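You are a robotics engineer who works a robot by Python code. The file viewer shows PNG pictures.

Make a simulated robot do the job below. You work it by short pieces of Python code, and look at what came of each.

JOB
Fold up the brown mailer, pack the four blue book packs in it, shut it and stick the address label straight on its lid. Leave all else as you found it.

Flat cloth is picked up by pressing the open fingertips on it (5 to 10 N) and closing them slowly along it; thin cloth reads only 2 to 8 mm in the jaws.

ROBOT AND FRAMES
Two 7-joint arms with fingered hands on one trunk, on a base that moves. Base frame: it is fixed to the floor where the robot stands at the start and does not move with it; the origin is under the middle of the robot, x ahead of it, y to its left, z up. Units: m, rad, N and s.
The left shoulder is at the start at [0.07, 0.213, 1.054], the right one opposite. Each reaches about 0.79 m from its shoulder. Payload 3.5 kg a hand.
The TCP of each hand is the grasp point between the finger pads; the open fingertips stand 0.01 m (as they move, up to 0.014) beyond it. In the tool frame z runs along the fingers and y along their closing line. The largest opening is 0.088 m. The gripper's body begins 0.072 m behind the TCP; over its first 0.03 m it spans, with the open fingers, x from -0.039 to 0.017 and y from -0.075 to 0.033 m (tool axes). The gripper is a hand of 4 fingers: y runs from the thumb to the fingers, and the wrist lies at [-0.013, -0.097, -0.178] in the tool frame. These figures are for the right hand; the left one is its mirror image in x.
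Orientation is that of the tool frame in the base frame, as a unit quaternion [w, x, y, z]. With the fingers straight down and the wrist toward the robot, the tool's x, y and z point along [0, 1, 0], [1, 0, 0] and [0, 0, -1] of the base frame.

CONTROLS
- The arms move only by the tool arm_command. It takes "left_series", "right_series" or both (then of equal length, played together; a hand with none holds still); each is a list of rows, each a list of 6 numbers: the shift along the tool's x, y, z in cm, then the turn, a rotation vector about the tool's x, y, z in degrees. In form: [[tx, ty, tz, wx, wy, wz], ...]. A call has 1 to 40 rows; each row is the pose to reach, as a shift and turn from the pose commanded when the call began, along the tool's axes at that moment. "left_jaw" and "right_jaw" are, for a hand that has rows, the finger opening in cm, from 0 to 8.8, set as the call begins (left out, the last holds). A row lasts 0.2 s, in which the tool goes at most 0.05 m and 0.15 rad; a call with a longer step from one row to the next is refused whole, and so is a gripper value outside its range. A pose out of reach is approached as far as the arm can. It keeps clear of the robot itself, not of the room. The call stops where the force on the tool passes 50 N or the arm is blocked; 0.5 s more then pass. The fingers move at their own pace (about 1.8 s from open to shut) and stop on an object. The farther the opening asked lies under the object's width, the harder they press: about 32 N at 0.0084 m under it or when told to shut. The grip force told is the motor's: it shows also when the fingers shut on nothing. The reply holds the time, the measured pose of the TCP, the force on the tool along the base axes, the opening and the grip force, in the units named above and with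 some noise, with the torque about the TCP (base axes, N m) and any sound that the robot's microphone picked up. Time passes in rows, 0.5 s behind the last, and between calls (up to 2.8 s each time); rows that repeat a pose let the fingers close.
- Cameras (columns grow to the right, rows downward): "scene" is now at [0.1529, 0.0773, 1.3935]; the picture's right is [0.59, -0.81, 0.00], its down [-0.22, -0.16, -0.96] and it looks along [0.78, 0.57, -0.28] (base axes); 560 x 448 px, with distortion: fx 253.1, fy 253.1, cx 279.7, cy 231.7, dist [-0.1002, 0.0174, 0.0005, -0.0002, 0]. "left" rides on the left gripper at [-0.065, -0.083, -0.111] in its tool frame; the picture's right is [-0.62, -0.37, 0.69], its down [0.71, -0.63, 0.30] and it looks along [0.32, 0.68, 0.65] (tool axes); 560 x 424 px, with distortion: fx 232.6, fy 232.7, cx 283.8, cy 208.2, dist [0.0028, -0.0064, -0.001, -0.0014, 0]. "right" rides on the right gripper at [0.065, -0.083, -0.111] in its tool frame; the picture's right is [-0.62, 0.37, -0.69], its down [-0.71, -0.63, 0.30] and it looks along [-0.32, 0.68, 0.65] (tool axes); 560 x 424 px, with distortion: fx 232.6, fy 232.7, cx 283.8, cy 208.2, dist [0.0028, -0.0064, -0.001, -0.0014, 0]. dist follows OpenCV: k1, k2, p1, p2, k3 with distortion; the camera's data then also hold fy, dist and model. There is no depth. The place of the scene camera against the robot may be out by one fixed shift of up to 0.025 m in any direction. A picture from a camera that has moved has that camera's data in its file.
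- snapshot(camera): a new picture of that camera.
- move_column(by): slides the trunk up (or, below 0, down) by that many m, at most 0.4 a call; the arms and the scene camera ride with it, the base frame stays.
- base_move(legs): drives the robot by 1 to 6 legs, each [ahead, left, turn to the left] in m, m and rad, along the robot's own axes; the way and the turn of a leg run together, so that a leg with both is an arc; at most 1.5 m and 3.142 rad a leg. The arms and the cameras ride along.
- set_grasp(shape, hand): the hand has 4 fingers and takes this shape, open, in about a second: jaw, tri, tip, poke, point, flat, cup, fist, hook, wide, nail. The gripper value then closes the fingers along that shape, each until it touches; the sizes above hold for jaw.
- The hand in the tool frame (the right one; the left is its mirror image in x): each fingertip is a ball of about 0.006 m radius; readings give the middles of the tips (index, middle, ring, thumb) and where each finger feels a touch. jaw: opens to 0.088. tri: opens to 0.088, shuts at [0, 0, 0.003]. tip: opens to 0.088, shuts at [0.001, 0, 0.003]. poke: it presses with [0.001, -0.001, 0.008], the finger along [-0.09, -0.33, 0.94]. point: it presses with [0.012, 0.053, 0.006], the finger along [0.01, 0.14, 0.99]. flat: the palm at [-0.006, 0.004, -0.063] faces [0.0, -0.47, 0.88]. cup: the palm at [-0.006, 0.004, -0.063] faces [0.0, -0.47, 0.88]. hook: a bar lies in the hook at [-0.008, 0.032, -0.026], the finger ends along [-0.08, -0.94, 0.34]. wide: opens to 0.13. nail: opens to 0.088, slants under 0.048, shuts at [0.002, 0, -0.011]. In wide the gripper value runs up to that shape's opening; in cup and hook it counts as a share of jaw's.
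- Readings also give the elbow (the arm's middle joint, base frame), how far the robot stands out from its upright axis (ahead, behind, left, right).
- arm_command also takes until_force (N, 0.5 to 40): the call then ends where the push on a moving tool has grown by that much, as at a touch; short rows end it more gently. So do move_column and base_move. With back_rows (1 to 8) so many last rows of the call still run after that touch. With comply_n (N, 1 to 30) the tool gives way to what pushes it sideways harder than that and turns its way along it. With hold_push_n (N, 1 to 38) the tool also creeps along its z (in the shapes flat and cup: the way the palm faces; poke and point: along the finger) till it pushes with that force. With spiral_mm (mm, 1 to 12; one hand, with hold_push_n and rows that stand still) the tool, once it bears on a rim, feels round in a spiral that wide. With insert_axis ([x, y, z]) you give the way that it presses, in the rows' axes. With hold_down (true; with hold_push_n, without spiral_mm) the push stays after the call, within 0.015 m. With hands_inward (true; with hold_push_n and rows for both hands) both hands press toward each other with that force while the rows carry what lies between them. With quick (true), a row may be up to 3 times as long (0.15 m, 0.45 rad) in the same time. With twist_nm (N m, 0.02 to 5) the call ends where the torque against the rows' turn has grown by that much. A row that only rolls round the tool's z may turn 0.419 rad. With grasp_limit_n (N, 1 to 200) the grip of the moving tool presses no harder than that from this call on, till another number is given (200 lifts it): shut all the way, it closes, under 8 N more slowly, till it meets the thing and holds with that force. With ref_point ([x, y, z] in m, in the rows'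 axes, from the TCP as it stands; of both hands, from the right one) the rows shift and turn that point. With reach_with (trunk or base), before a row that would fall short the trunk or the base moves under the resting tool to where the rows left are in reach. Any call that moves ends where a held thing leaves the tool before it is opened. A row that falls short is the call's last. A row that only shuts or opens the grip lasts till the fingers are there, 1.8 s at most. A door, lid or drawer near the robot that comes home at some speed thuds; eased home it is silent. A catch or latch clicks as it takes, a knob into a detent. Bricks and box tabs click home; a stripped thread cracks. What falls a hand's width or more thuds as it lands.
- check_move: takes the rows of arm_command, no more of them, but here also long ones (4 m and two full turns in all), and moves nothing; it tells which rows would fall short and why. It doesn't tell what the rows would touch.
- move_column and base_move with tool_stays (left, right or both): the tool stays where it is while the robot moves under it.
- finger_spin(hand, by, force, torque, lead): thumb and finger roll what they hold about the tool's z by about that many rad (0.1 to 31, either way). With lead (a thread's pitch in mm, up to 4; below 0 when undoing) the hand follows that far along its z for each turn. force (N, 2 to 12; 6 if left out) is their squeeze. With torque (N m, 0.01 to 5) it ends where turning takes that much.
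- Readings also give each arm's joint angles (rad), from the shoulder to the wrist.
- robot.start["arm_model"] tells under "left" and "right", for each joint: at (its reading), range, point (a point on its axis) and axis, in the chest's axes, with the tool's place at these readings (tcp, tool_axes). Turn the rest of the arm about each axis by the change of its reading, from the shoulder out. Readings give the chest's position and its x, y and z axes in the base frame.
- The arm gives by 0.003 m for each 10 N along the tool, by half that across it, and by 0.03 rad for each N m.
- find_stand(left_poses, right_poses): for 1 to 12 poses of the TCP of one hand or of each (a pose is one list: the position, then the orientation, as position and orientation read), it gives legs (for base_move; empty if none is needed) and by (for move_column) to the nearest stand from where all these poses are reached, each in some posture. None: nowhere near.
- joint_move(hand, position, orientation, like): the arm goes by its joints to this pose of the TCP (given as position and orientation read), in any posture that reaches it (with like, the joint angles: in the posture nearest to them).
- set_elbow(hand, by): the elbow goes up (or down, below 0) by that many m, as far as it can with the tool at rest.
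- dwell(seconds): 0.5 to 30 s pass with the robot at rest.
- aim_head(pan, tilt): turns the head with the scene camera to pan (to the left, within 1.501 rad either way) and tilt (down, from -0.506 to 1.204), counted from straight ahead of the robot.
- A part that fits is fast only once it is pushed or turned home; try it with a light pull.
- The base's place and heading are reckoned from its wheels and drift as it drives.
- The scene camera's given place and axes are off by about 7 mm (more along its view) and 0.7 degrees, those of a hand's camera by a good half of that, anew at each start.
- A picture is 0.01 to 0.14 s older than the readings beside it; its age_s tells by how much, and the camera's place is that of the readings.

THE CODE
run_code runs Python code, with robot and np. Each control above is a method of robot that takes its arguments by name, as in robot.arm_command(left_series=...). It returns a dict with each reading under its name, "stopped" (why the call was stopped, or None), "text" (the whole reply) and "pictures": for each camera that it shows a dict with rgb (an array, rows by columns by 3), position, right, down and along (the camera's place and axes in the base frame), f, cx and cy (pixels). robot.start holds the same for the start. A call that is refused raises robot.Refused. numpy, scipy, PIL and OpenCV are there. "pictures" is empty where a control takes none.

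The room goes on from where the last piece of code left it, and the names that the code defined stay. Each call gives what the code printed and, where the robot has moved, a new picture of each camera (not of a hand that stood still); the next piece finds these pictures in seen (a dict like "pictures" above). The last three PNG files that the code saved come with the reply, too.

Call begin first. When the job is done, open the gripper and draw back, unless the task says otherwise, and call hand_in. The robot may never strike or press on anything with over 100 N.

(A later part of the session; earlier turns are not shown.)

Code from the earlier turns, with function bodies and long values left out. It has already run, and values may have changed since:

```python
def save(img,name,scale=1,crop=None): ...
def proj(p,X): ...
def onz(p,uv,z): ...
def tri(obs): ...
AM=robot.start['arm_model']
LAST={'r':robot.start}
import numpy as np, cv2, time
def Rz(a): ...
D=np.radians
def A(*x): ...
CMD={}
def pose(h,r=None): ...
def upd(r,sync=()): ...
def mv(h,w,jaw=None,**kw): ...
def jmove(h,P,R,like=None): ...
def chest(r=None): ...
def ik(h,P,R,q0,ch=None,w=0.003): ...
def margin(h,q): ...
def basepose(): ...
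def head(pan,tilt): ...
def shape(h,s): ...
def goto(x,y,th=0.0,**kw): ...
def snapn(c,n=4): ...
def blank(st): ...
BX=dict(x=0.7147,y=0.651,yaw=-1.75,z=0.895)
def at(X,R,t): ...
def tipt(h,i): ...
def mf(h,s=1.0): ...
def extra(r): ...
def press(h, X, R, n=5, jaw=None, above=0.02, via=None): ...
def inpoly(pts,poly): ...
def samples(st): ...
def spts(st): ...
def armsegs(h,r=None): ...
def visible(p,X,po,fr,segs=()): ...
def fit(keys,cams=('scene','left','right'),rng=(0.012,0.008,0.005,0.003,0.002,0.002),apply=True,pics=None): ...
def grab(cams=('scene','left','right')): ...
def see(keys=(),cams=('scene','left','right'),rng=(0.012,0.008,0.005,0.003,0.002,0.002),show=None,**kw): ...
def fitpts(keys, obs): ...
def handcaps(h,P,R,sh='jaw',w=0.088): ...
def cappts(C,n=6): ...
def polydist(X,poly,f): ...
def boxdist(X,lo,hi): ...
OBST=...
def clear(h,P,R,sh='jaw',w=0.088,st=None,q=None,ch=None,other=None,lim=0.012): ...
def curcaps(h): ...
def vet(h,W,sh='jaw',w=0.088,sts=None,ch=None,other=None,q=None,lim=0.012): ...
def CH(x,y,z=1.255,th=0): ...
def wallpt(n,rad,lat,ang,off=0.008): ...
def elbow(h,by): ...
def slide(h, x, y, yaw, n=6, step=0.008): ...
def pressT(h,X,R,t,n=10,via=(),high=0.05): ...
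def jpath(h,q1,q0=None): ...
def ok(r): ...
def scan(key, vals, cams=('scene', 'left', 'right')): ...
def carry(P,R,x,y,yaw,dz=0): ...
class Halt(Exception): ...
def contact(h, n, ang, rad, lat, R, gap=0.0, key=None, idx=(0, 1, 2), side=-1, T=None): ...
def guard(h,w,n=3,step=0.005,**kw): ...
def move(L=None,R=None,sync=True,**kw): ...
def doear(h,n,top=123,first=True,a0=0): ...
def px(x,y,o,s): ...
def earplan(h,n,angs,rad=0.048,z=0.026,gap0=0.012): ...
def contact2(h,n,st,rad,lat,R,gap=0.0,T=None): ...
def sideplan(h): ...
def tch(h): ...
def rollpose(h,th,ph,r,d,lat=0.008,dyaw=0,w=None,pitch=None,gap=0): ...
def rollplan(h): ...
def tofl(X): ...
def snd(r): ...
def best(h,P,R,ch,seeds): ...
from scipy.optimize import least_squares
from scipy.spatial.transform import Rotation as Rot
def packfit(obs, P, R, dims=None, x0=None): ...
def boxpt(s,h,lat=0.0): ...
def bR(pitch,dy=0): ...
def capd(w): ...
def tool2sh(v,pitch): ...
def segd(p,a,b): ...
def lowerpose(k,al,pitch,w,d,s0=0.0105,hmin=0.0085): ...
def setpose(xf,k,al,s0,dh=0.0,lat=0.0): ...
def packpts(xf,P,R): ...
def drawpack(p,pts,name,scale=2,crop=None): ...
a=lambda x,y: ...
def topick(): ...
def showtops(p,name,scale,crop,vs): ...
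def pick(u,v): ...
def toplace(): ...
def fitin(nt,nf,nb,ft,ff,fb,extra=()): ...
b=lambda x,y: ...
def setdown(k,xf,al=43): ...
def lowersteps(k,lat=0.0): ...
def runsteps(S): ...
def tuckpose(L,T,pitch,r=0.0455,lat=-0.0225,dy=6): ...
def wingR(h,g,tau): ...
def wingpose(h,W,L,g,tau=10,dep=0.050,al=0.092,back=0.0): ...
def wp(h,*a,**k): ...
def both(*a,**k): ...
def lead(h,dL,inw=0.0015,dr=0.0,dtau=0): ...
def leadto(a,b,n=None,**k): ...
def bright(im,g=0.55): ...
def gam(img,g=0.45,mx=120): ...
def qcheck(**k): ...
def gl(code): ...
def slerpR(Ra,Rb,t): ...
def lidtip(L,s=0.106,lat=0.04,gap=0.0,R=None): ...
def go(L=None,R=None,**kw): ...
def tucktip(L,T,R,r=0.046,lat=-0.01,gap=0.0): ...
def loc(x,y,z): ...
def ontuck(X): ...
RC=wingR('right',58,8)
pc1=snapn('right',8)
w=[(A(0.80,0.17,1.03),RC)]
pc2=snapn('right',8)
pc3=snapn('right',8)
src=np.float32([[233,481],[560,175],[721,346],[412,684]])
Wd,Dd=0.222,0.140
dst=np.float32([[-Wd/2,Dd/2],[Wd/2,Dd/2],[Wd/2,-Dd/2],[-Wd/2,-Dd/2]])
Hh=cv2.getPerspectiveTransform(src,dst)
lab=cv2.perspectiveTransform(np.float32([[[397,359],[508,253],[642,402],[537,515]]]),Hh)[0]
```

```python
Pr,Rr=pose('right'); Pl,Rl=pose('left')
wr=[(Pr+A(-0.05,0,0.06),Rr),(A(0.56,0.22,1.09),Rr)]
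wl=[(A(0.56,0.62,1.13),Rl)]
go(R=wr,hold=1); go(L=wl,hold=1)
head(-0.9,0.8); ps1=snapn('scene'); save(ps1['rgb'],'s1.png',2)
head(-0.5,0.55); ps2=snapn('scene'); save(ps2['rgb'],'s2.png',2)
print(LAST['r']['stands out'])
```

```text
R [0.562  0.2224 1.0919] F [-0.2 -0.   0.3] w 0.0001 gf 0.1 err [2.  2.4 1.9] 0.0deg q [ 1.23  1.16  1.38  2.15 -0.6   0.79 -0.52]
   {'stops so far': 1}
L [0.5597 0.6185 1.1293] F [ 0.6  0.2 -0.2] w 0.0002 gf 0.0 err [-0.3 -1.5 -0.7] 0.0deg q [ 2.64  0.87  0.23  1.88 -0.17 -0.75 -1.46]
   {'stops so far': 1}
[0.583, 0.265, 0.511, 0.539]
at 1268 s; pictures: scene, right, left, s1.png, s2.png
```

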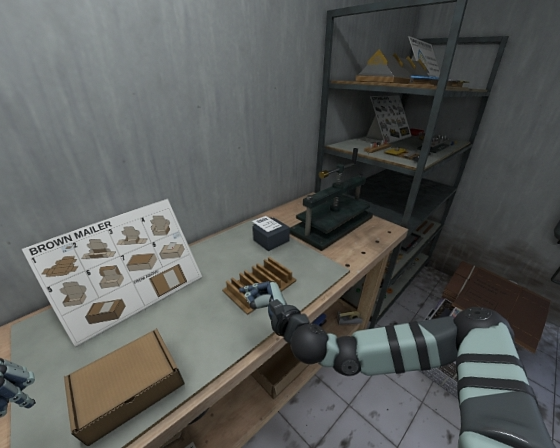

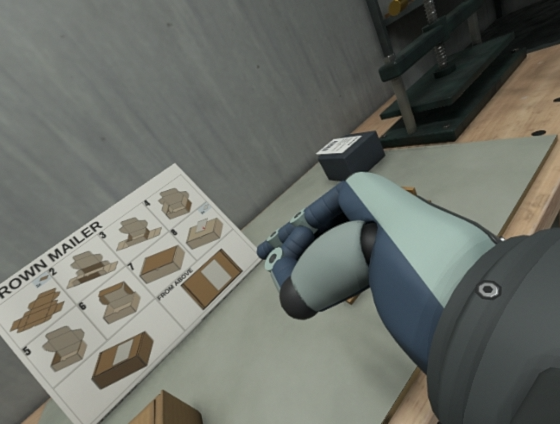

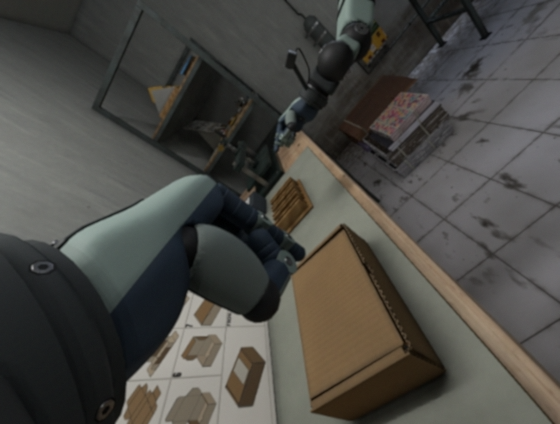

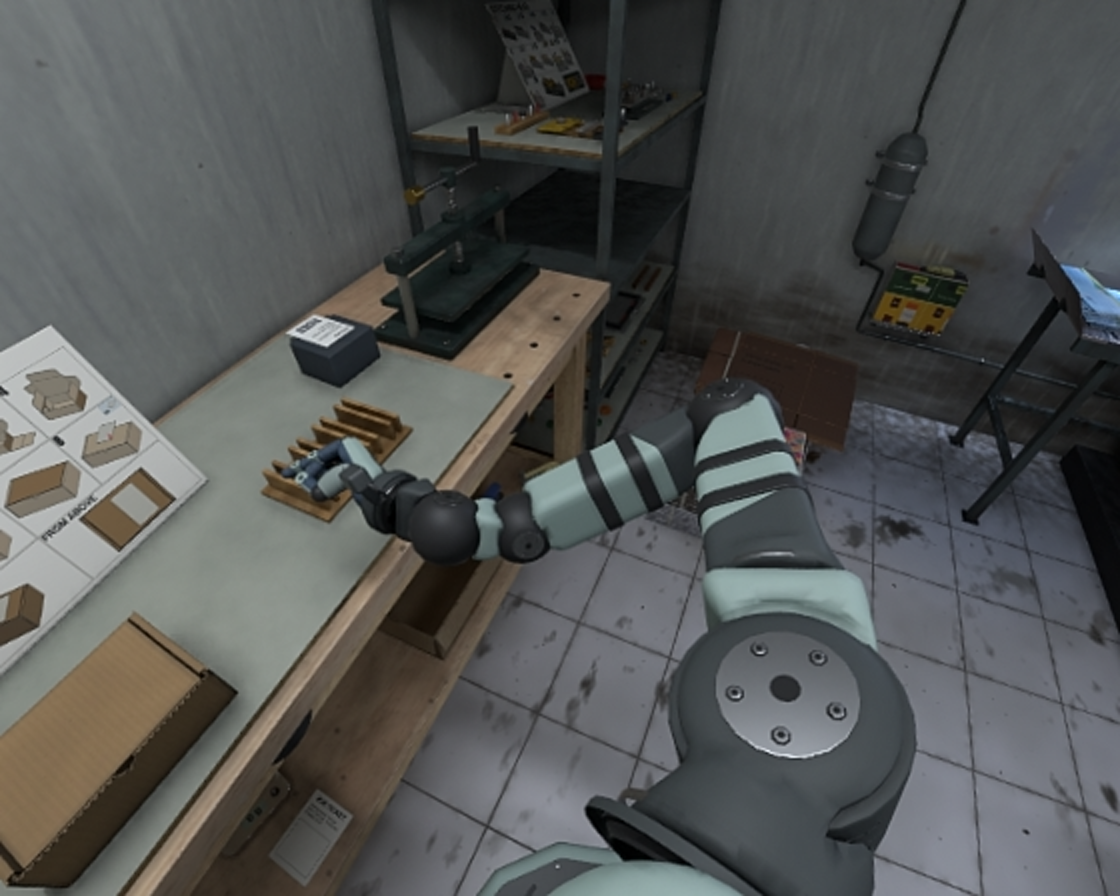

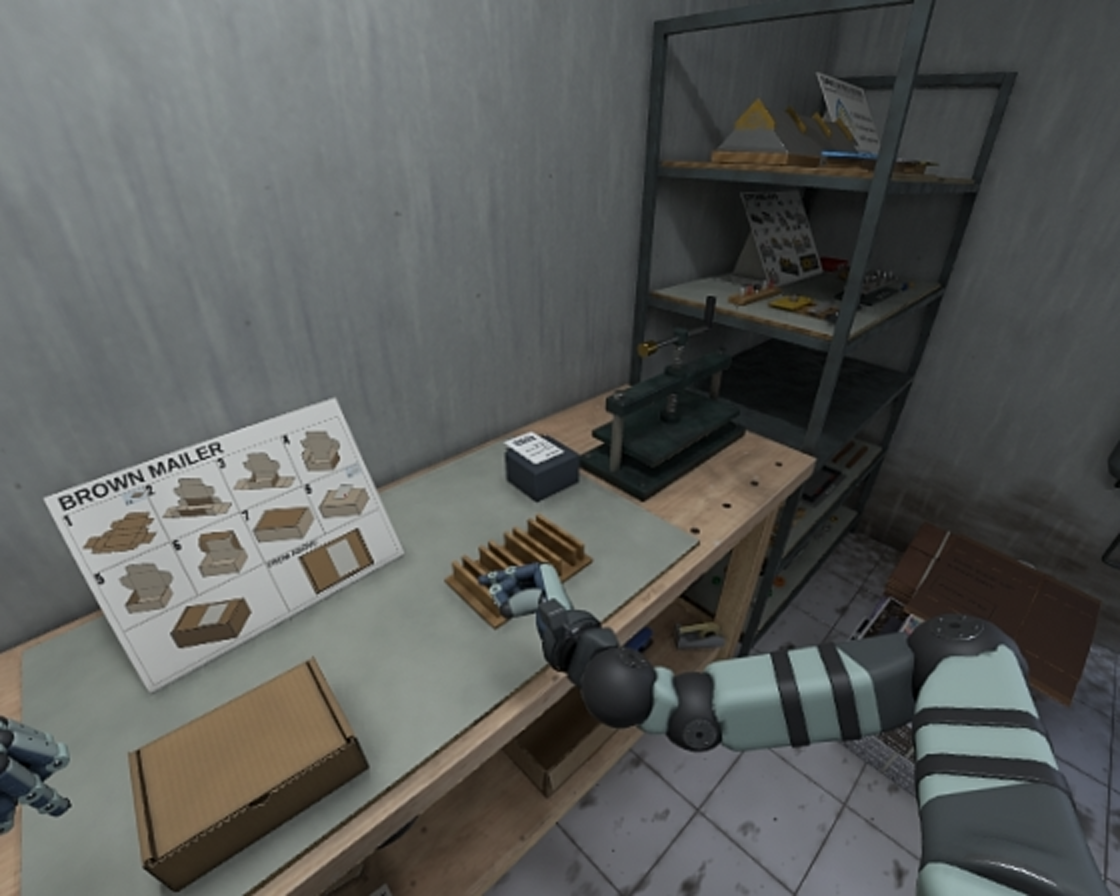

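```python
def P7(x,y,o): return px(x,y,o,7)
o1,o2,o3=(380,30),(355,70),(360,45)
S2=lambda x,y: px(x,y,(0,0),2)
pts_={
 'lab far-left':[(pc1,P7(43,497,o1)),(pc2,P7(55,436,o2)),(pc3,P7(45,467,o3)),(ps2,S2(505,441))],
 'lab far-right':[(pc1,P7(205,360,o1)),(pc2,P7(242,278,o2)),(pc3,P7(222,322,o3)),(ps2,S2(532,431))],
 'lab near-right':[(pc1,P7(655,214,o1)),(pc2,P7(697,175,o2)),(pc3,P7(673,180,o3)),(ps2,S2(564,450))],
 'lab near-left':[(pc1,P7(482,377,o1)),(pc2,P7(495,373,o2)),(pc3,P7(482,360,o3)),(ps2,S2(535,464))],
 'disp top far-left':[(pc1,P7(110,510,o1)),(pc2,P7(113,470,o2)),(pc3,P7(102,487,o3))],
 'disp top near-left':[(pc1,P7(560,402,o1)),(pc2,P7(566,422,o2)),(pc3,P7(550,392,o3)),(ps2,S2(539,477))],
 'disp top near-right':[(pc1,P7(838,142,o1)),(pc2,P7(898,105,o2)),(pc3,P7(865,102,o3)),(ps2,S2(579,457))],
 'disp bot far-left':[(pc1,P7(190,757,o1)),(pc2,P7(210,722,o2)),(pc3,P7(195,745,o3))],
 'disp bot near-left':[(pc1,P7(626,716,o1)),(pc2,P7(655,745,o2)),(pc3,P7(635,724,o3)),(ps2,S2(538,501))],
 'card top right':[(pc1,S2(367,193)),(pc2,S2(251,278)),(pc3,A(136.5,109)),(ps2,S2(335,398))],
 'card bot right':[(ps1,S2(207,481)),(ps2,S2(405,554)),(pc2,S2(582,634))],
}
for k,v in pts_.items():
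    X,e=tri(v); print(k,X,np.abs(e).max())
print('crate',onz(ps1,S2(648,516),0),onz(ps1,S2(700,536),0),onz(ps2,S2(845,742),0),onz(ps2,S2(915,795),0))
print('press base',onz(ps2,S2(645,501),0.888),onz(ps2,S2(581,467),0.888),onz(ps2,S2(745,436),0.888),'bench corner',onz(ps2,S2(818,457),0.888),'bench back',onz(ps2,S2(560,412),0.888),onz(ps2,S2(400,478),0.888))
```

```text
lab far-left [ 0.9771 -0.1351  0.9657] 0.7
lab far-right [ 0.9666 -0.2059  0.9681] 0.6
lab near-right [ 0.8518 -0.1958  0.9692] 1.2
lab near-left [ 0.8522 -0.114   0.9705] 1.3
disp top far-left [ 0.9304 -0.0975  0.9701] 0.4
disp top near-left [ 0.831  -0.0993  0.9642] 2.5
disp top near-right [ 0.8191 -0.2038  0.9684] 1.0
disp bot far-left [ 0.9307 -0.0969  0.8995] 0.4
disp bot near-left [ 0.8341 -0.1025  0.8924] 1.1
card top right [1.0304 0.1843 1.1568] 0.8
card bot right [0.8755 0.1837 0.8998] 0.9
crate [ 0.2923 -0.7451  0.    ] [ 0.0926 -0.731   0.    ] [ 0.1488 -0.7393  0.    ] [-0.0718 -0.7205  0.    ]
press base [ 0.6876 -0.2712  0.888 ] [ 0.8728 -0.2696  0.888 ] [ 0.6815 -0.6866  0.888 ] bench corner [ 0.5008 -0.7243  0.888 ] bench back [ 1.1119 -0.433   0.888 ] [1.1222 0.0576 0.888 ]
at 1268 s; pictures: none, as the robot has not moved
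```

```python
def sup(psi,tau,ro=0):
    p_,t_=D(psi),D(tau)
    z=A(np.cos(p_)*np.cos(t_),np.sin(p_)*np.cos(t_),-np.sin(t_)); y=A(-np.cos(p_)*np.sin(t_),-np.sin(p_)*np.sin(t_),-np.cos(t_))
    return np.column_stack([np.cross(y,z),y,z])@Rz(D(ro))
rng_=np.random.default_rng(1)
def seeds(h,n=10):
    lo,hi=np.array(AM[h]['range']).T
    return [np.array([1.5,0.4,0.5,0.9,0,0,0])]+[lo+(hi-lo)*(0.15+0.7*rng_.random(7)) for _ in range(n)]
import time; t0=time.time()
Xg=A(0.958,-0.15,0.969)
for h,stands in (('left',[(0.18,-0.22,-30),(0.18,-0.05,-40),(0.18,-0.3,-10)]),('right',[(0.18,0.1,30),(0.18,0.2,0),(0.18,-0.1,35)])):
    for st in stands:
        for psi in (-80,-97):
            m,q=best(h,Xg,sup(psi,0),CH(st[0],st[1],1.12,D(st[2])),seeds(h,8))
            print(h,st,psi,round(m,2),None if q is None else np.round(q,1))
print(time.time()-t0)
```

```text
left (0.18, -0.22, -30) -80 0.55 [ 1.7  0.9  0.7  0.6 -0.2 -1.2  1.7]
left (0.18, -0.22, -30) -97 -1 None
left (0.18, -0.05, -40) -80 0.9 [ 1.9  0.9  0.5  0.9 -0.2 -0.8  1.8]
left (0.18, -0.05, -40) -97 -1 None
left (0.18, -0.3, -10) -80 -1 None
left (0.18, -0.3, -10) -97 -1 None
right (0.18, 0.1, 30) -80 -1 None
right (0.18, 0.1, 30) -97 -1 None
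right (0.18, 0.2, 0) -80 -1 None
right (0.18, 0.2, 0) -97 -1 None
right (0.18, -0.1, 35) -80 -1 None
right (0.18, -0.1, 35) -97 -1 None
18.562397241592407
at 1268 s; pictures: none, as the robot has not moved
```

```python
bx,by,bth=basepose()
Pr,Rr=pose('right')
tgt=A(bx,by,0)+Rz(bth)@A(0.44,-0.17,1.10)
Rr2=Rz(D(20))@Rr
try:
    go(R=[(tgt,Rr2)],hold=1)
except Halt as e_: print(e_)
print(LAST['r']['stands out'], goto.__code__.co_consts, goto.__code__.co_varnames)
```

```text
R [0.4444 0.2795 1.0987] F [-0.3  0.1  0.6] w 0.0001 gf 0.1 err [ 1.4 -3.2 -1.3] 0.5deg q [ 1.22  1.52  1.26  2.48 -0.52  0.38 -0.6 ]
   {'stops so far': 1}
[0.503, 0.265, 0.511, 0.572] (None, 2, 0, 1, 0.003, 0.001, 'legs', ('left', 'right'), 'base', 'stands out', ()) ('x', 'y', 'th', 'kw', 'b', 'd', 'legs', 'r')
at 1270 s; pictures: scene, right
```

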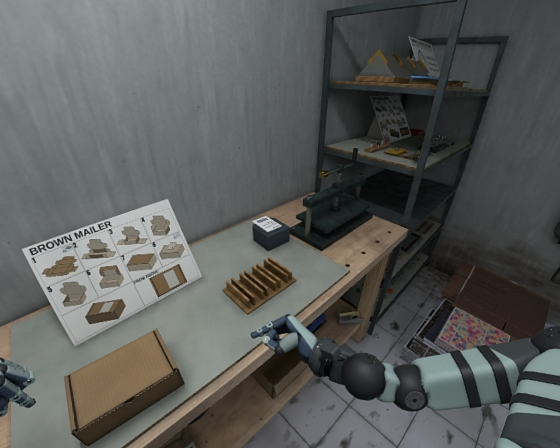

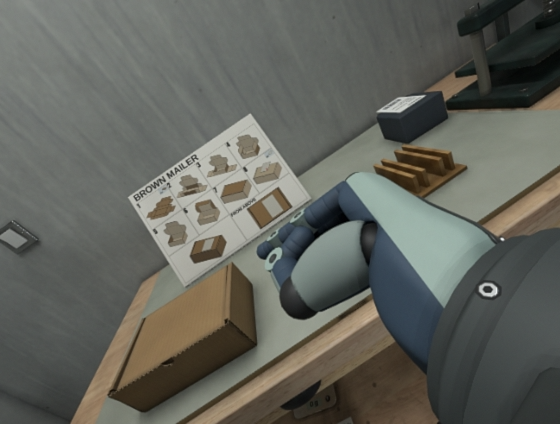

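```python
goto(0.08,0.10,D(-20))
goto(0.15,-0.05,D(-40))
head(0.55,0.55)
ps3=snapn('scene',8)
uv=proj(ps3,A(0.9,-0.155,0.969))[0]; print(uv)
x0,y0=int(uv[0])-50,int(uv[1])-40; o4=(x0,y0)
save(ps3['rgb'],'s.png',9,(x0,y0,x0+100,y0+90)); print(o4)
```

```text
L [0.5786 0.1189 1.1291] F [0.7 0.9 0. ] w 0.0002 gf 0.1 err [0. 0. 0.] 0.0deg q [ 2.64  0.87  0.24  1.88 -0.17 -0.75 -1.46]
R [ 0.4297 -0.2068  1.0989] F [ 0.3 -0.4  0.1] w 0.0001 gf 0.0 err [0. 0. 0.] 0.0deg q [ 1.22  1.52  1.26  2.48 -0.52  0.38 -0.6 ]
   {'stops so far': 1}
base [ 0.0753  0.1124 -0.3571] [0.503, 0.265, 0.51, 0.572]
L [ 0.6243 -0.2119  1.1287] F [ 1.1  0.6 -0.1] w 0.0002 gf 0.1 err [0. 0. 0.] 0.0deg q [ 2.64  0.87  0.23  1.88 -0.17 -0.75 -1.46]
R [ 0.3745 -0.4678  1.0985] F [ 0.3 -0.1 -0.5] w 0.0001 gf 0.1 err [0. 0. 0.] 0.0deg q [ 1.22  1.52  1.26  2.48 -0.52  0.38 -0.6 ]
   {'stops so far': 1}
base [ 0.1507 -0.0503 -0.7021] [0.503, 0.265, 0.511, 0.572]
[261.5862 279.265 ]
(211, 239)
at 1278 s; pictures: scene, right, left, s.png
```

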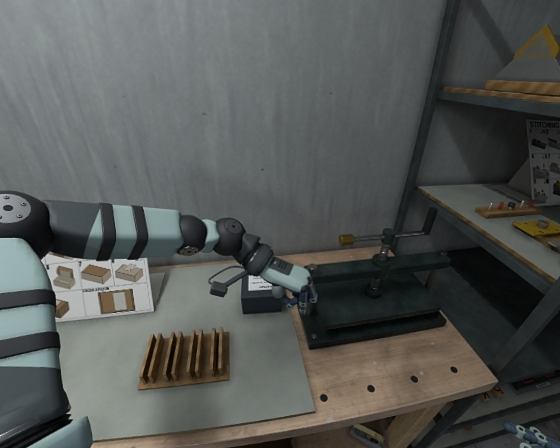

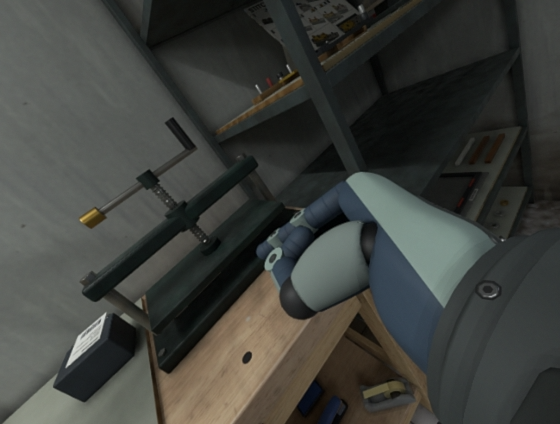

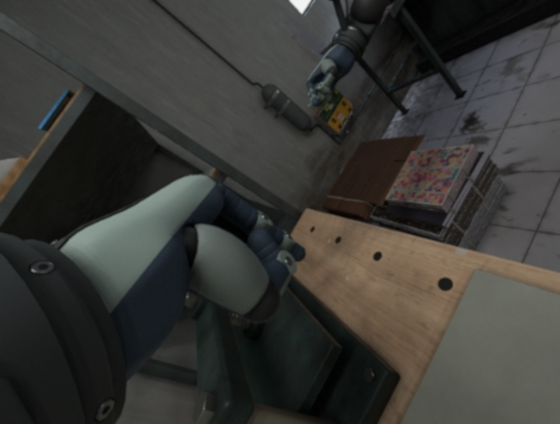

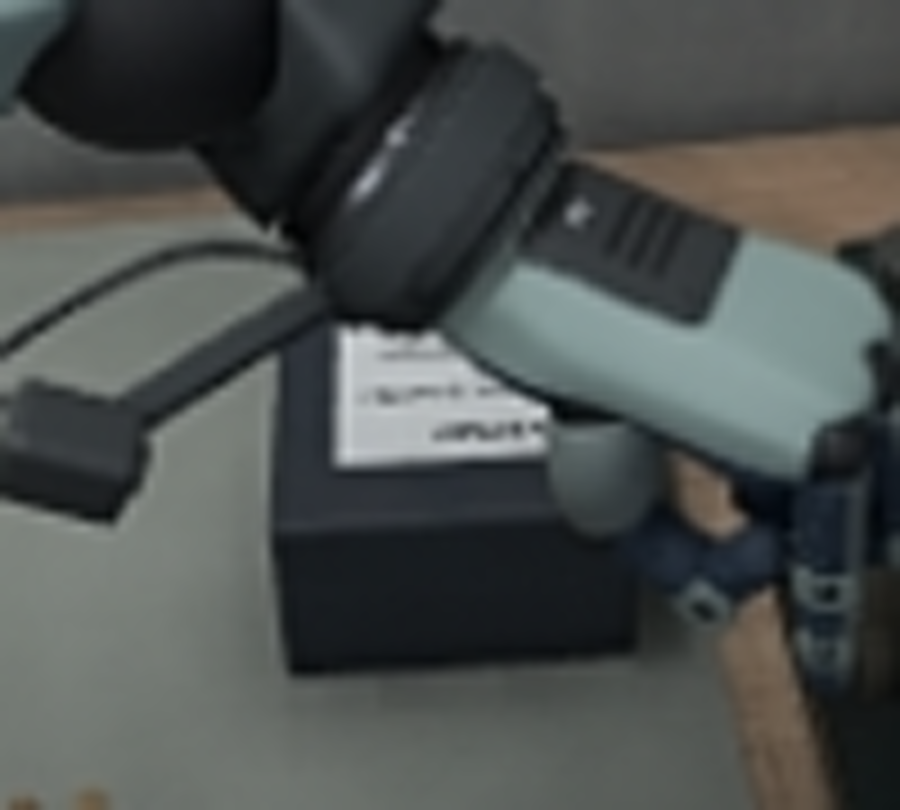

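```python
OBST['disp']=((0.82,-0.215,0.89),(0.937,-0.097,0.966))
OBST['card1']=((0.87,0.18,0.89),(1.10,0.62,0.98)); OBST['card2']=((0.92,0.18,0.98),(1.10,0.62,1.07)); OBST['card3']=((0.97,0.18,1.07),(1.06,0.62,1.16))
OBST['press']=((0.68,-0.70,0.88),(0.89,-0.265,1.16)); OBST['wall']=((1.125,-1,0.5),(1.3,1.2,2))
Pl,Rl=pose('left')
go(L=[(A(0.68,0.02,1.15),Rz(D(25))@Rl)],hold=1)
q0=np.array(LAST['r']['left_joint angles'])
Ps=A(0.74,-0.02,1.10); Rs=sup(-82,0)
qs,e=ik('left',Ps,Rs,np.array([2.1,0.9,0.5,1.4,-0.2,-0.4,1.8])); print(qs,e,margin('left',qs))
jpath('left',qs,q0)
```

```text
L [0.6803 0.0216 1.1514] F [ 0.6 -0.1  0.5] w 0.0002 gf 0.0 err [0.3 1.6 1.4] 0.2deg q [ 2.97  0.59 -1.08  1.86 -1.25 -0.78 -1.14]
   {'stops so far': 1}
[ 2.947   0.7891 -0.9087  1.928  -0.7461 -0.5536  1.718 ] 0.00011386364447609356 0.02008952623659166
[0.677 0.021 1.154] elbow [0.5  0.17 1.45] wrist [0.7  0.17 1.29]
[0.673 0.011 1.146] elbow [0.5  0.18 1.44] wrist [0.7  0.17 1.27]
[ 0.677 -0.004  1.143] elbow [0.51 0.18 1.43] wrist [0.7  0.17 1.25]
[ 0.693 -0.016  1.137] elbow [0.52 0.19 1.43] wrist [0.7  0.16 1.23]
[ 0.717 -0.023  1.124] elbow [0.52 0.2  1.42] wrist [0.7  0.16 1.21]
[ 0.74 -0.02  1.1 ] elbow [0.53 0.2  1.41] wrist [0.7  0.15 1.2 ]
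at 1281 s; pictures: scene, left
```

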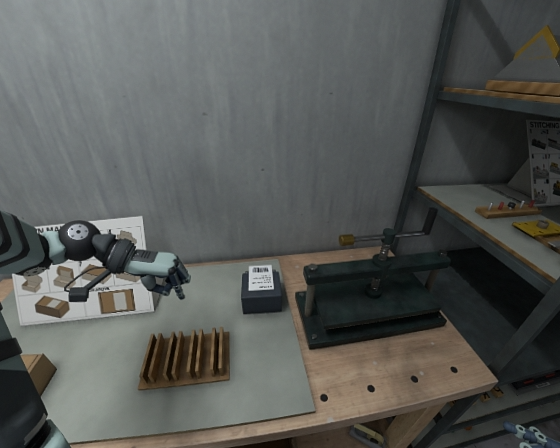

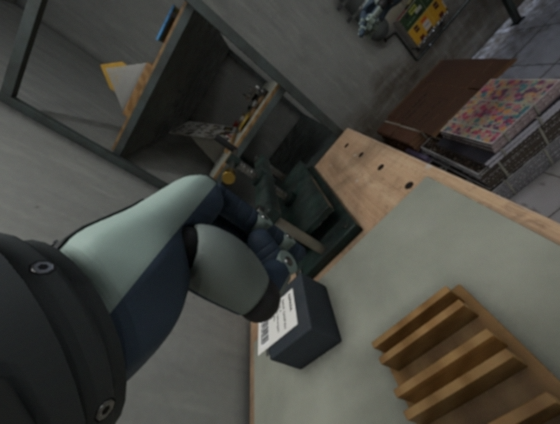

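```python
ps3=snapn('scene',8); save(ps3['rgb'],'s.png',9,(o4[0],o4[1],o4[0]+100,o4[1]+90))
Ps=A(0.76,-0.02,1.09)
sols=[]
for sd in ([1.9,1.2,0.8,1.6,-0.2,0.0,1.6],[1.5,1.2,1.2,1.6,0.2,0,1.4],[2.2,1.2,0.4,1.6,-0.2,0,1.8]):
    qs,e=ik('left',Ps,Rs,np.array(sd)); print(qs,e,margin('left',qs)); sols.append(qs)
jpath('left',sols[0],q0)
```

```text
[ 1.8822  1.7998  1.3955  1.8098  0.9357 -0.5205  1.0679] 0.00011750258432200288 0.5303800272044537
[ 1.5862  1.8001  1.6083  1.8235  0.8248 -0.5507  1.11  ] 7.561305846013376e-05 0.641268619211291
[ 2.1685  1.8134  1.1937  1.7942  1.0454 -0.4858  1.0276] 0.00012520877290563305 0.4206335466446698
[0.677 0.021 1.154] elbow [0.5  0.17 1.45] wrist [0.7  0.17 1.29]
[ 0.663 -0.073  1.08 ] elbow [0.56 0.18 1.39] wrist [0.73 0.08 1.19]
[ 0.648 -0.145  1.055] elbow [0.59 0.2  1.32] wrist [0.73 0.02 1.14]
[ 0.665 -0.172  1.064] elbow [0.58 0.23 1.26] wrist [0.73 0.01 1.13]
[ 0.715 -0.133  1.079] elbow [0.55 0.27 1.22] wrist [0.73 0.06 1.15]
[ 0.76 -0.02  1.09] elbow [0.5  0.31 1.21] wrist [0.72 0.15 1.19]
at 1281 s; pictures: s.png
```

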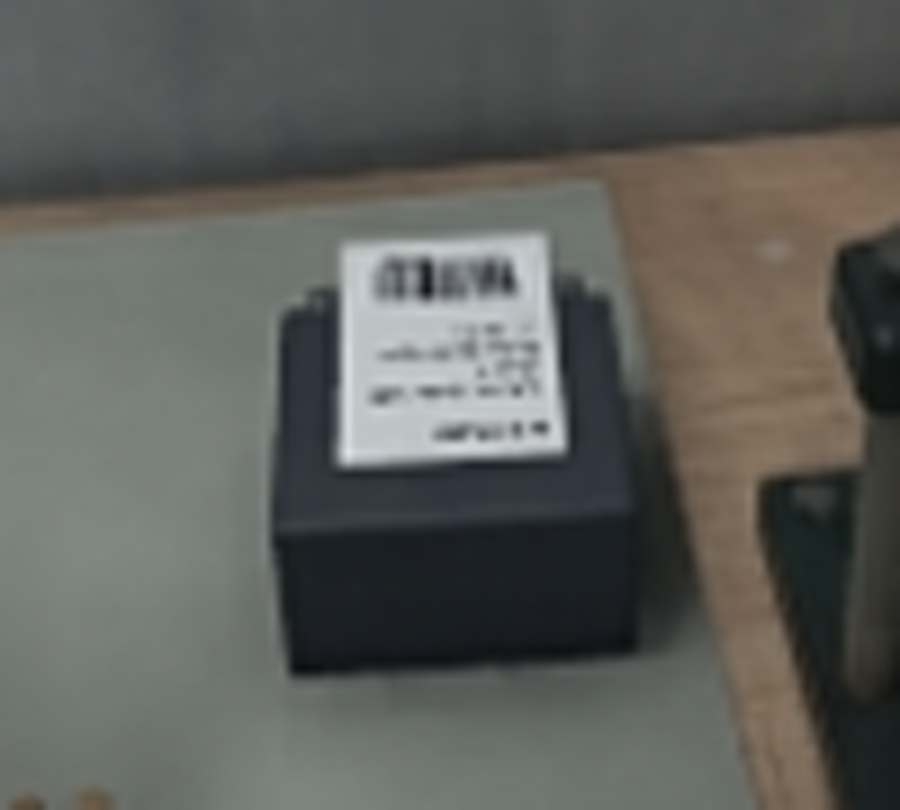

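```python
Ps=A(0.78,-0.01,1.10)
qs,e=ik('left',Ps,Rs,np.array([2.7,0.9,-0.5,1.8,-0.5,-0.5,1.7])); print(qs,e,margin('left',qs)); jpath('left',qs,q0)
r=jmove('left',Ps,Rs,like=[float(x) for x in qs])
elbow('left',-0.12)
r=shape('left','tri')
r=mv('left',CMD['left'],jaw=2.6,hold=6)
print(r['left_fingertips'])
```

```text
[ 2.9471  0.9028 -0.8123  1.7391 -0.655  -0.6617  1.7551] 2.7356137288954775e-05 0.020000000015990782
[0.677 0.021 1.154] elbow [0.5  0.17 1.45] wrist [0.7  0.17 1.29]
[0.679 0.014 1.145] elbow [0.51 0.18 1.44] wrist [0.71 0.17 1.27]
[0.691 0.001 1.14 ] elbow [0.52 0.19 1.43] wrist [0.72 0.17 1.25]
[ 0.715 -0.01   1.135] elbow [0.52 0.2  1.41] wrist [0.73 0.17 1.23]
[ 0.747 -0.014  1.122] elbow [0.53 0.21 1.4 ] wrist [0.74 0.17 1.21]
[ 0.78 -0.01  1.1 ] elbow [0.54 0.22 1.38] wrist [0.74 0.16 1.2 ]
L [ 0.7799 -0.0094  1.0994] F [0.  1.4 0.2] w 0.0002 gf 0.0 err [-0.1  0.6 -0.6] 0.4deg q [ 2.87  0.85 -0.84  1.74 -0.79 -0.63  1.81]
   {'stops so far': 1}
L [ 0.7798 -0.0098  1.0996] F [-0.5 -0.1  0.8] w 0.0002 gf 0.1 err [-0.2  0.2 -0.4] 0.3deg q [ 2.95  0.89 -0.83  1.75 -0.68 -0.66  1.76]
   {'left hand out of reach, approached as far as the arm can': 'row 1', 'stops so far': 1}
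elbow [0.5372 0.2177 1.3891] [0.466, 0.265, 0.611, 0.571]
L [ 0.7796 -0.0094  1.0999] F [-0.4 -0.   0.2] w 0.0276 gf 0.0 err [-0.4  0.6 -0.1] 0.3deg q [ 2.95  0.89 -0.83  1.75 -0.68 -0.66  1.76]
   {'stops so far': 1}
[[-0.0063, 0.0184, 0.003], [0.0073, 0.0201, 0.0025], [0.0215, -0.0063, -0.0458], [-0.0002, -0.0203, 0.0012]]
at 1289 s; pictures: scene, left
```

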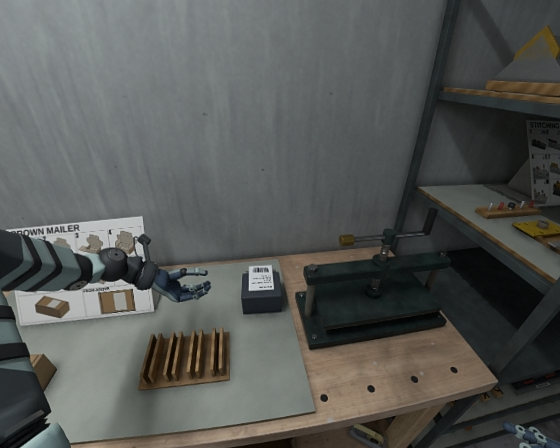

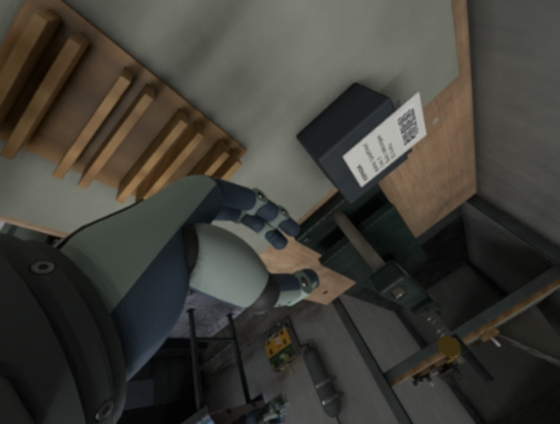

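```python
print(chest()[0])
pv1=snapn('left',6)
w=[(A(0.86,-0.03,1.04),Rs),(A(0.93,-0.05,1.02),Rs)]
wg=[(A(0.96,-0.07,0.97),sup(-85,0)),(A(0.96,-0.145,0.97),sup(-85,0))]
print(qcheck(L=w+wg)); vet('left',w+wg,'tri',w=0.026,lim=0.03)
```

```text
[ 0.1518 -0.0519  1.2236]
left hand would fall short: row 3, 4 (row 3: the arm is stretched; short by 0.027 m and 0.017 rad; the last pose is in reach with the trunk moved by -0.15 m; with reach_with the robot looks for a plac
0 [ 0.86 -0.03  1.04] ok [ 2.4  1.1 -0.3  1.3 -0.6 -0.7  1.8] m0.57 {}
1 [ 0.93 -0.05  1.02] ok [ 1.7  1.1  0.6  0.7 -0.5 -1.   1.8] m0.69 {}
2 [ 0.96 -0.07  0.97] MISS 0.015 [ 1.3  0.8  1.1  0.2 -0.  -1.2  1.4] m0.17 {'rngT|disp': 19, 'midT|disp': 21, 'mid0|mat': 28, 'midT|mat': 30}
3 [ 0.96  -0.145  0.97 ] MISS 0.015 [ 1.3  0.7  1.1  0.2  0.  -1.1  1.5] m0.16 {'rng0|disp': -11, 'rngT|disp': -9, 'mid0|disp': 3, 'midT|disp': 6, 'palm|disp': 11, 'idx0|disp': 17}
at 1289 s; pictures: scene
```

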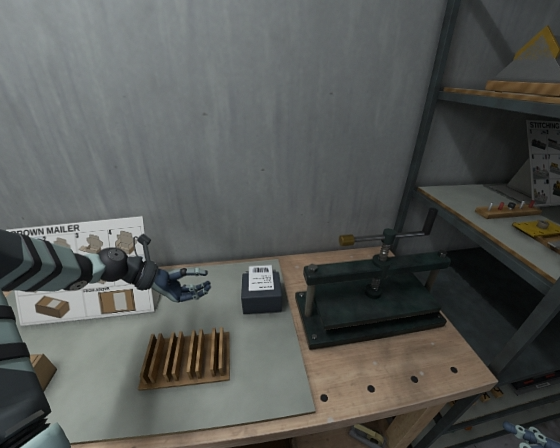

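```python
go(L=w[:1],hold=2); pv2=snapn('left',6)
head(0.6,1.2); pb=snapn('scene',2)
img=pb['rgb'].copy()
bx,by,bth=basepose()
for rad,z,col in ((0.265,0.25,(255,0,0)),):
    for a_ in np.linspace(0,2*np.pi,90):
        uv=proj(pb,A(bx+rad*np.cos(a_),by+rad*np.sin(a_),z))[0]
        if np.all(np.isfinite(uv)): cv2.circle(img,(int(uv[0]),int(uv[1])),1,col,-1)
save(img,'s.png',2)
```

```text
L [ 0.8584 -0.0274  1.0397] F [ 0.2  1.2 -0.1] w 0.0277 gf 0.0 err [-1.6  2.6 -0.3] 0.3deg q [ 2.41  1.08 -0.32  1.31 -0.67 -0.72  1.84]
   {'stops so far': 1}
at 1293 s; pictures: scene, left, s.png
```

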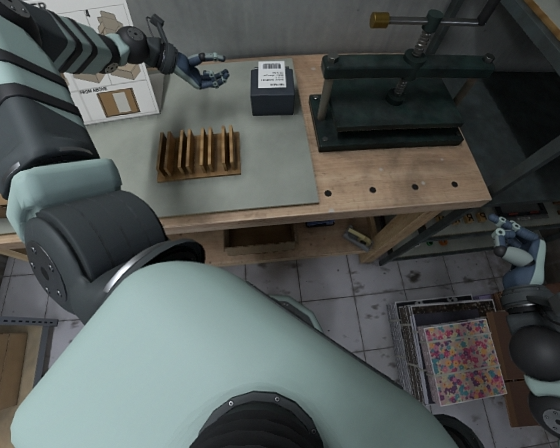

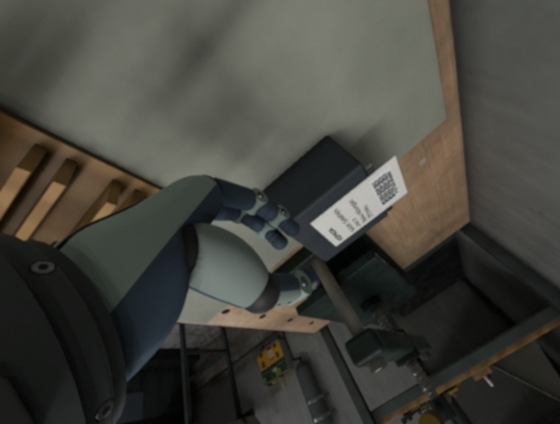

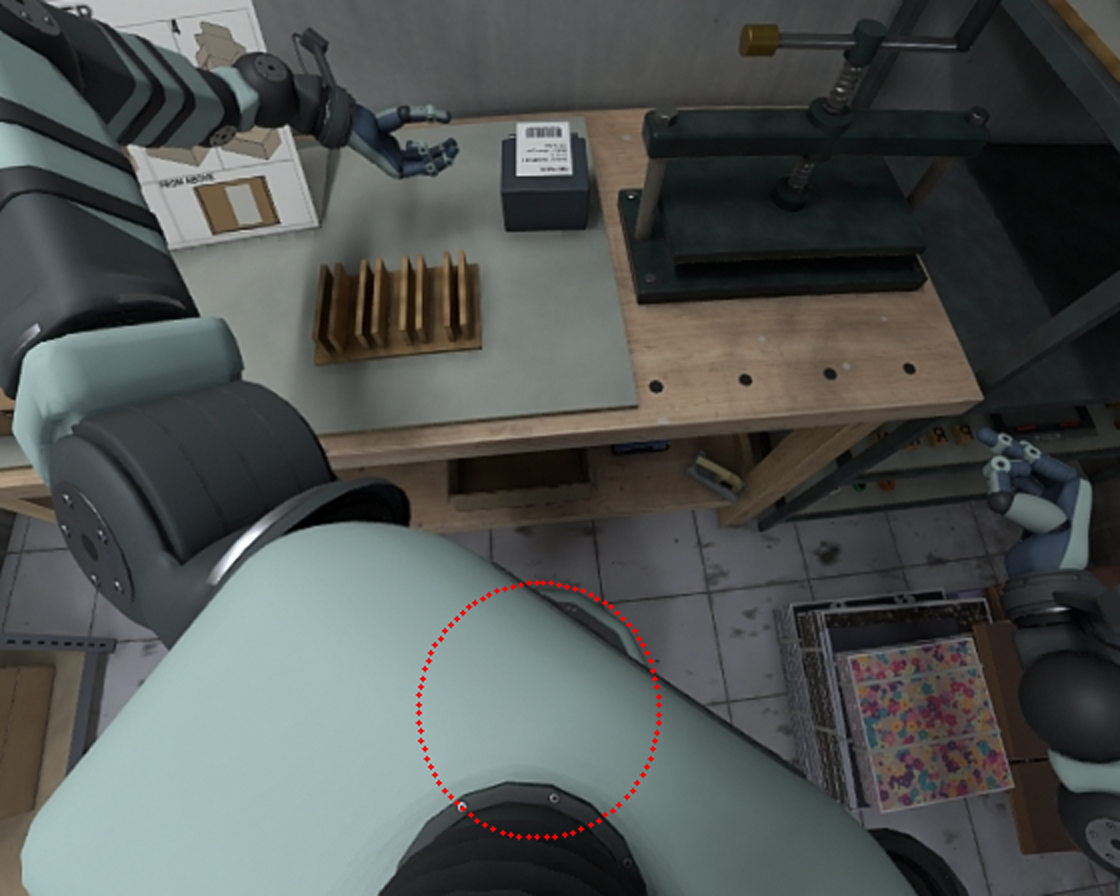

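```python
head(0.55,0.6)
d_=Rz(-bth)@A(0.05,0,0)
r=upd(robot.base_move(legs=[[float(d_[0]),float(d_[1]),0.0]],tool_stays='left')); print(r['stopped'],basepose())
r=upd(robot.move_column(by=-0.07,tool_stays='left')); print(r['stopped'],chest()[0])
for h in ('left','right'): CMD[h]=pose(h); print(h,pose(h)[0],r[h+'_joint angles'])
print(qcheck(L=w+wg))
pv2=snapn('left',6)
go(L=[(A(0.93,-0.06,1.02),Rs)],hold=3); pv3=snapn('left',6)
go(L=[(A(0.96,-0.06,0.975),sup(-86,0))],hold=3); pv4=snapn('left',6)
save(pv2['rgb'],'l2.png',5,(270,115,450,275)); save(pv3['rgb'],'l3.png',4,(200,120,440,340)); save(pv4['rgb'],'l4.png',4,(200,150,440,370))
```

```text
None [ 0.1994 -0.0506 -0.7111]
None [ 0.2007 -0.0519  1.1544]
left [ 0.8578 -0.0289  1.0407] [2.813, 0.878, -0.698, 1.63, -0.73, -0.66, 1.883]
right [ 0.4241 -0.467   1.0291] [1.243, 1.517, 1.237, 2.478, -0.529, 0.382, -0.599]
every row is in reach
L [ 0.932  -0.0585  1.0196] F [-0.6  0.1  0.1] w 0.0277 gf 0.1 err [ 2.   1.5 -0.4] 0.1deg q [ 2.4   1.   -0.24  1.21 -0.69 -0.78  2.  ]
   {'stops so far': 1}
L [ 0.9593 -0.0599  0.9761] F [1.4 0.7 0.3] w 0.0277 gf 0.1 err [-0.7  0.1  1.1] 0.2deg q [ 1.89  1.06  0.28  0.84 -0.68 -0.98  1.97]
   {'stops so far': 1}
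at 1300 s; pictures: scene, right, left, l2.png, l3.png, l4.png
```

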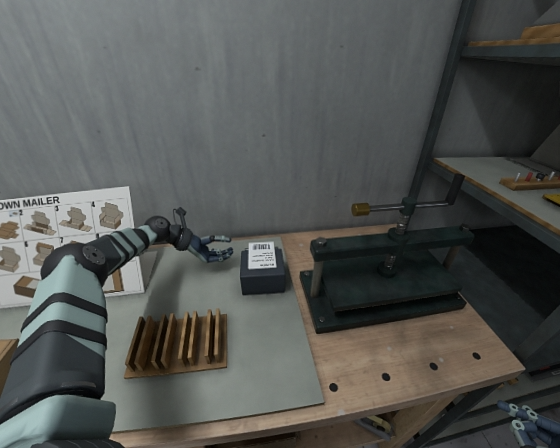

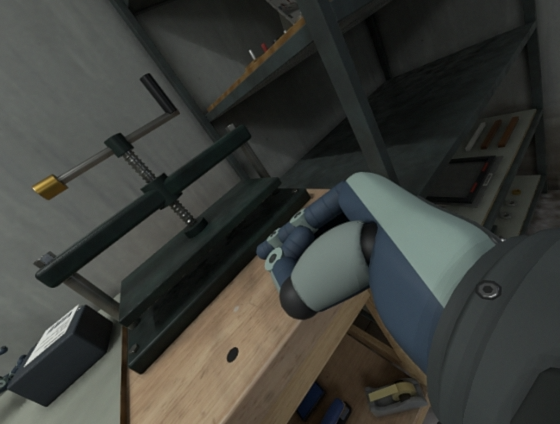

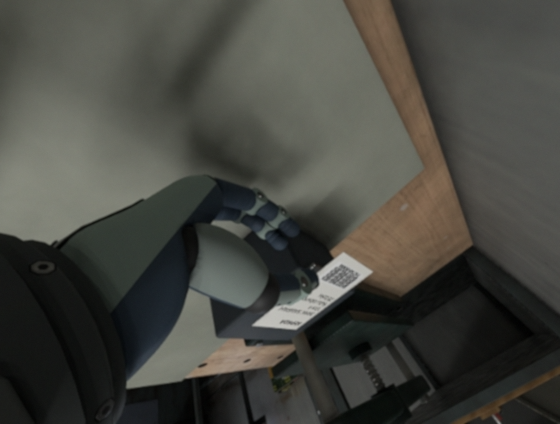

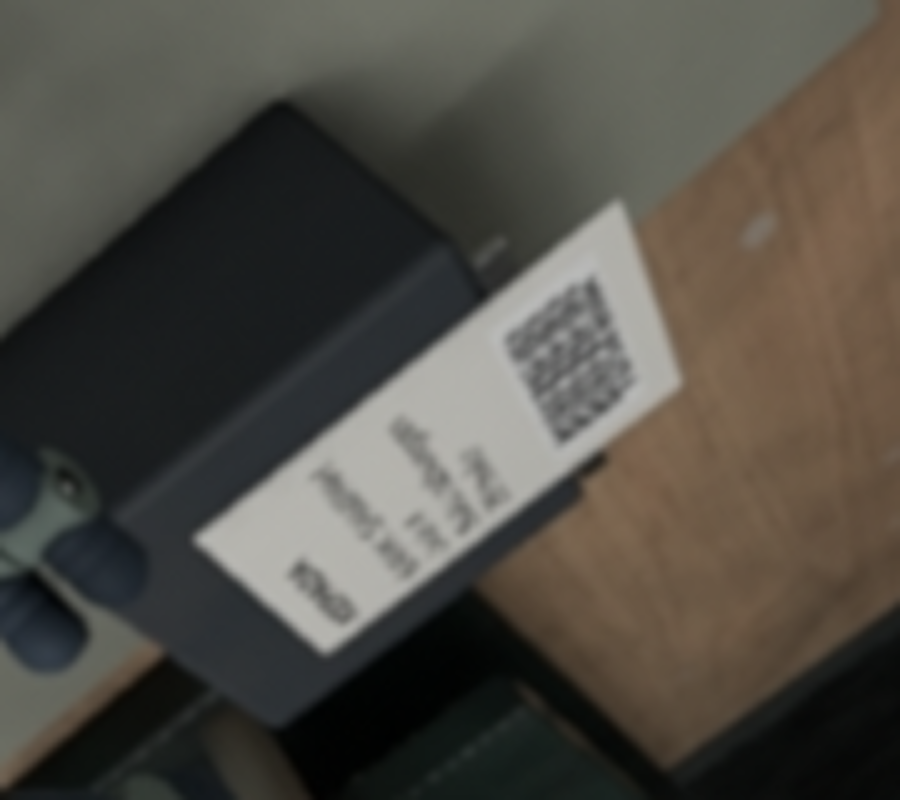

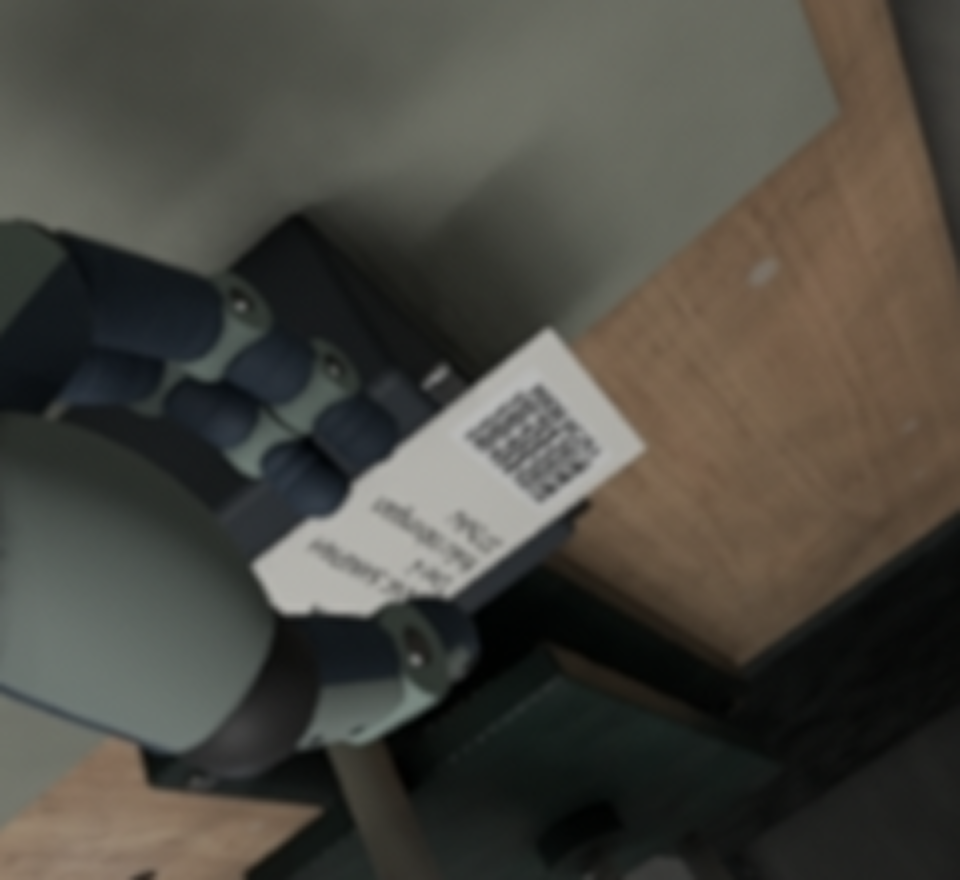

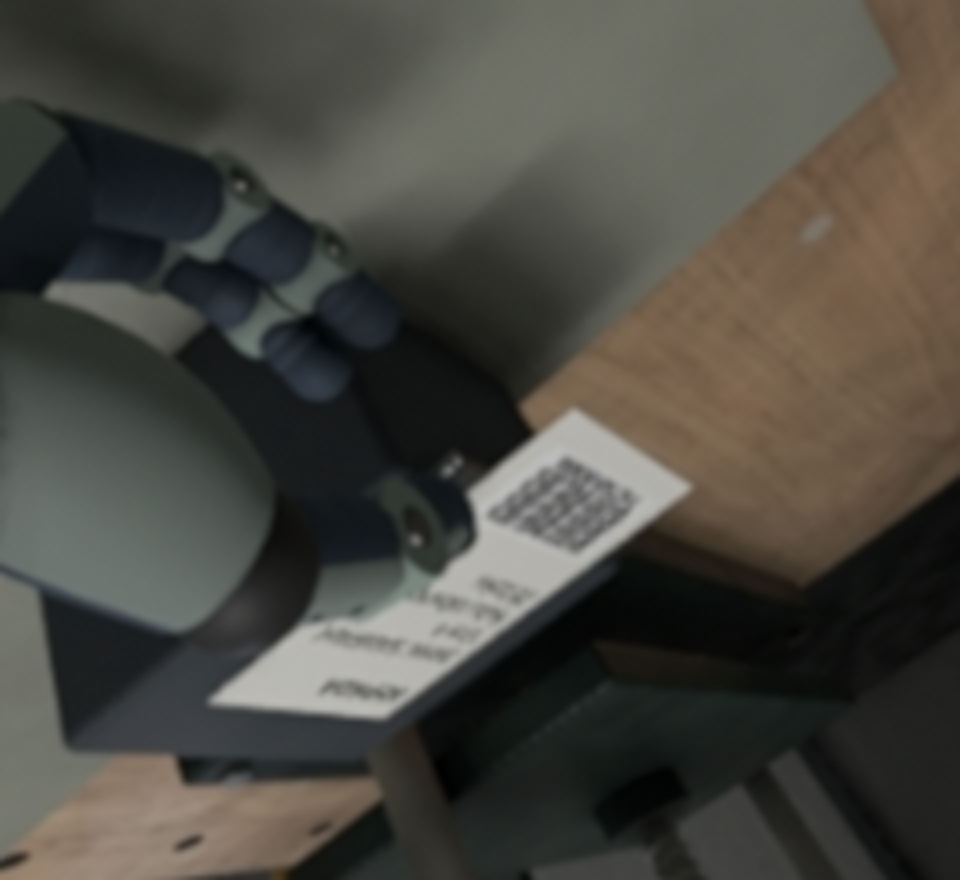

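```python
a2=lambda x,y:(pv2,px(x,y,(270,115),5)); a3=lambda x,y:(pv3,px(x,y,(200,120),4)); a4=lambda x,y:(pv4,px(x,y,(200,150),4))
obs={'FL':[a2(621,197),a3(550,326),a4(574,407)],'FR':[a2(684,382),a3(647,447),a4(693,487)],'NL':[a2(191,540),a3(250,566),a4(208,703)],'NR':[a2(326,657),a4(386,718)],
 'bar L':[a2(490,252),a3(437,377),a4(452,466)],'bar R':[a2(603,462),a3(586,510)],'top FL':[a2(447,240),a3(390,370)],'bot FL':[a2(283,98),a3(298,213),a4(228,312)][:2]}
LC={}
for k,v in obs.items():
    X,e=tri(v); LC[k]=X; print(k,X,np.abs(e).max())
LW,LL=0.076,0.114
def labc(p):  # p: x,y,z,yaw(deg),rx,ry -> FL,FR,NR,NL
    R=Rz(D(p[3]))@Rot.from_rotvec(D(np.array([p[4],p[5],0.]))).as_matrix()
    return np.array(p[:3])+np.array([[LL/2,LW/2,0],[LL/2,-LW/2,0],[-LL/2,-LW/2,0],[-LL/2,LW/2,0]])@R.T
def resl(p):
    C=dict(zip(('FL','FR','NR','NL'),labc(list(p)+[0,0]))); return np.concatenate([proj(pic,C[k])[0]-uv for k in C for pic,uv in obs[k]])
s_=least_squares(resl,[0.91,-0.16,0.969,-7]); print(s_.x,np.abs(s_.fun).max()); print(labc(list(s_.x)+[0,0]))
print([np.linalg.norm(LC[a_]-LC[b_]) for a_,b_ in (('FL','FR'),('NL','NR'),('FL','NL'),('FR','NR'))])
```

```text
FL [ 0.9734 -0.1173  0.967 ] 0.5
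FR [ 0.9678 -0.1923  0.9677] 0.4
NL [ 0.8636 -0.112   0.9651] 7.9
NR [ 0.8532 -0.1861  0.9672] 0.0
bar L [ 0.9465 -0.1062  0.9644] 0.3
bar R [ 0.941  -0.2012  0.9663] 0.2
top FL [ 0.9408 -0.094   0.9639] 0.2
bot FL [ 0.9416 -0.0968  0.893 ] 0.0
[ 0.9141 -0.1552  0.9648 -4.7786] 9.68839770318823
[[ 0.9741 -0.1221  0.9648]
 [ 0.9677 -0.1978  0.9648]
 [ 0.8541 -0.1883  0.9648]
 [ 0.8605 -0.1126  0.9648]]
[np.float64(0.07528542064111371), np.float64(0.0748590822033941), np.float64(0.10993420966718838), np.float64(0.11473867286712953)]
at 1300 s; pictures: none, as the robot has not moved
```

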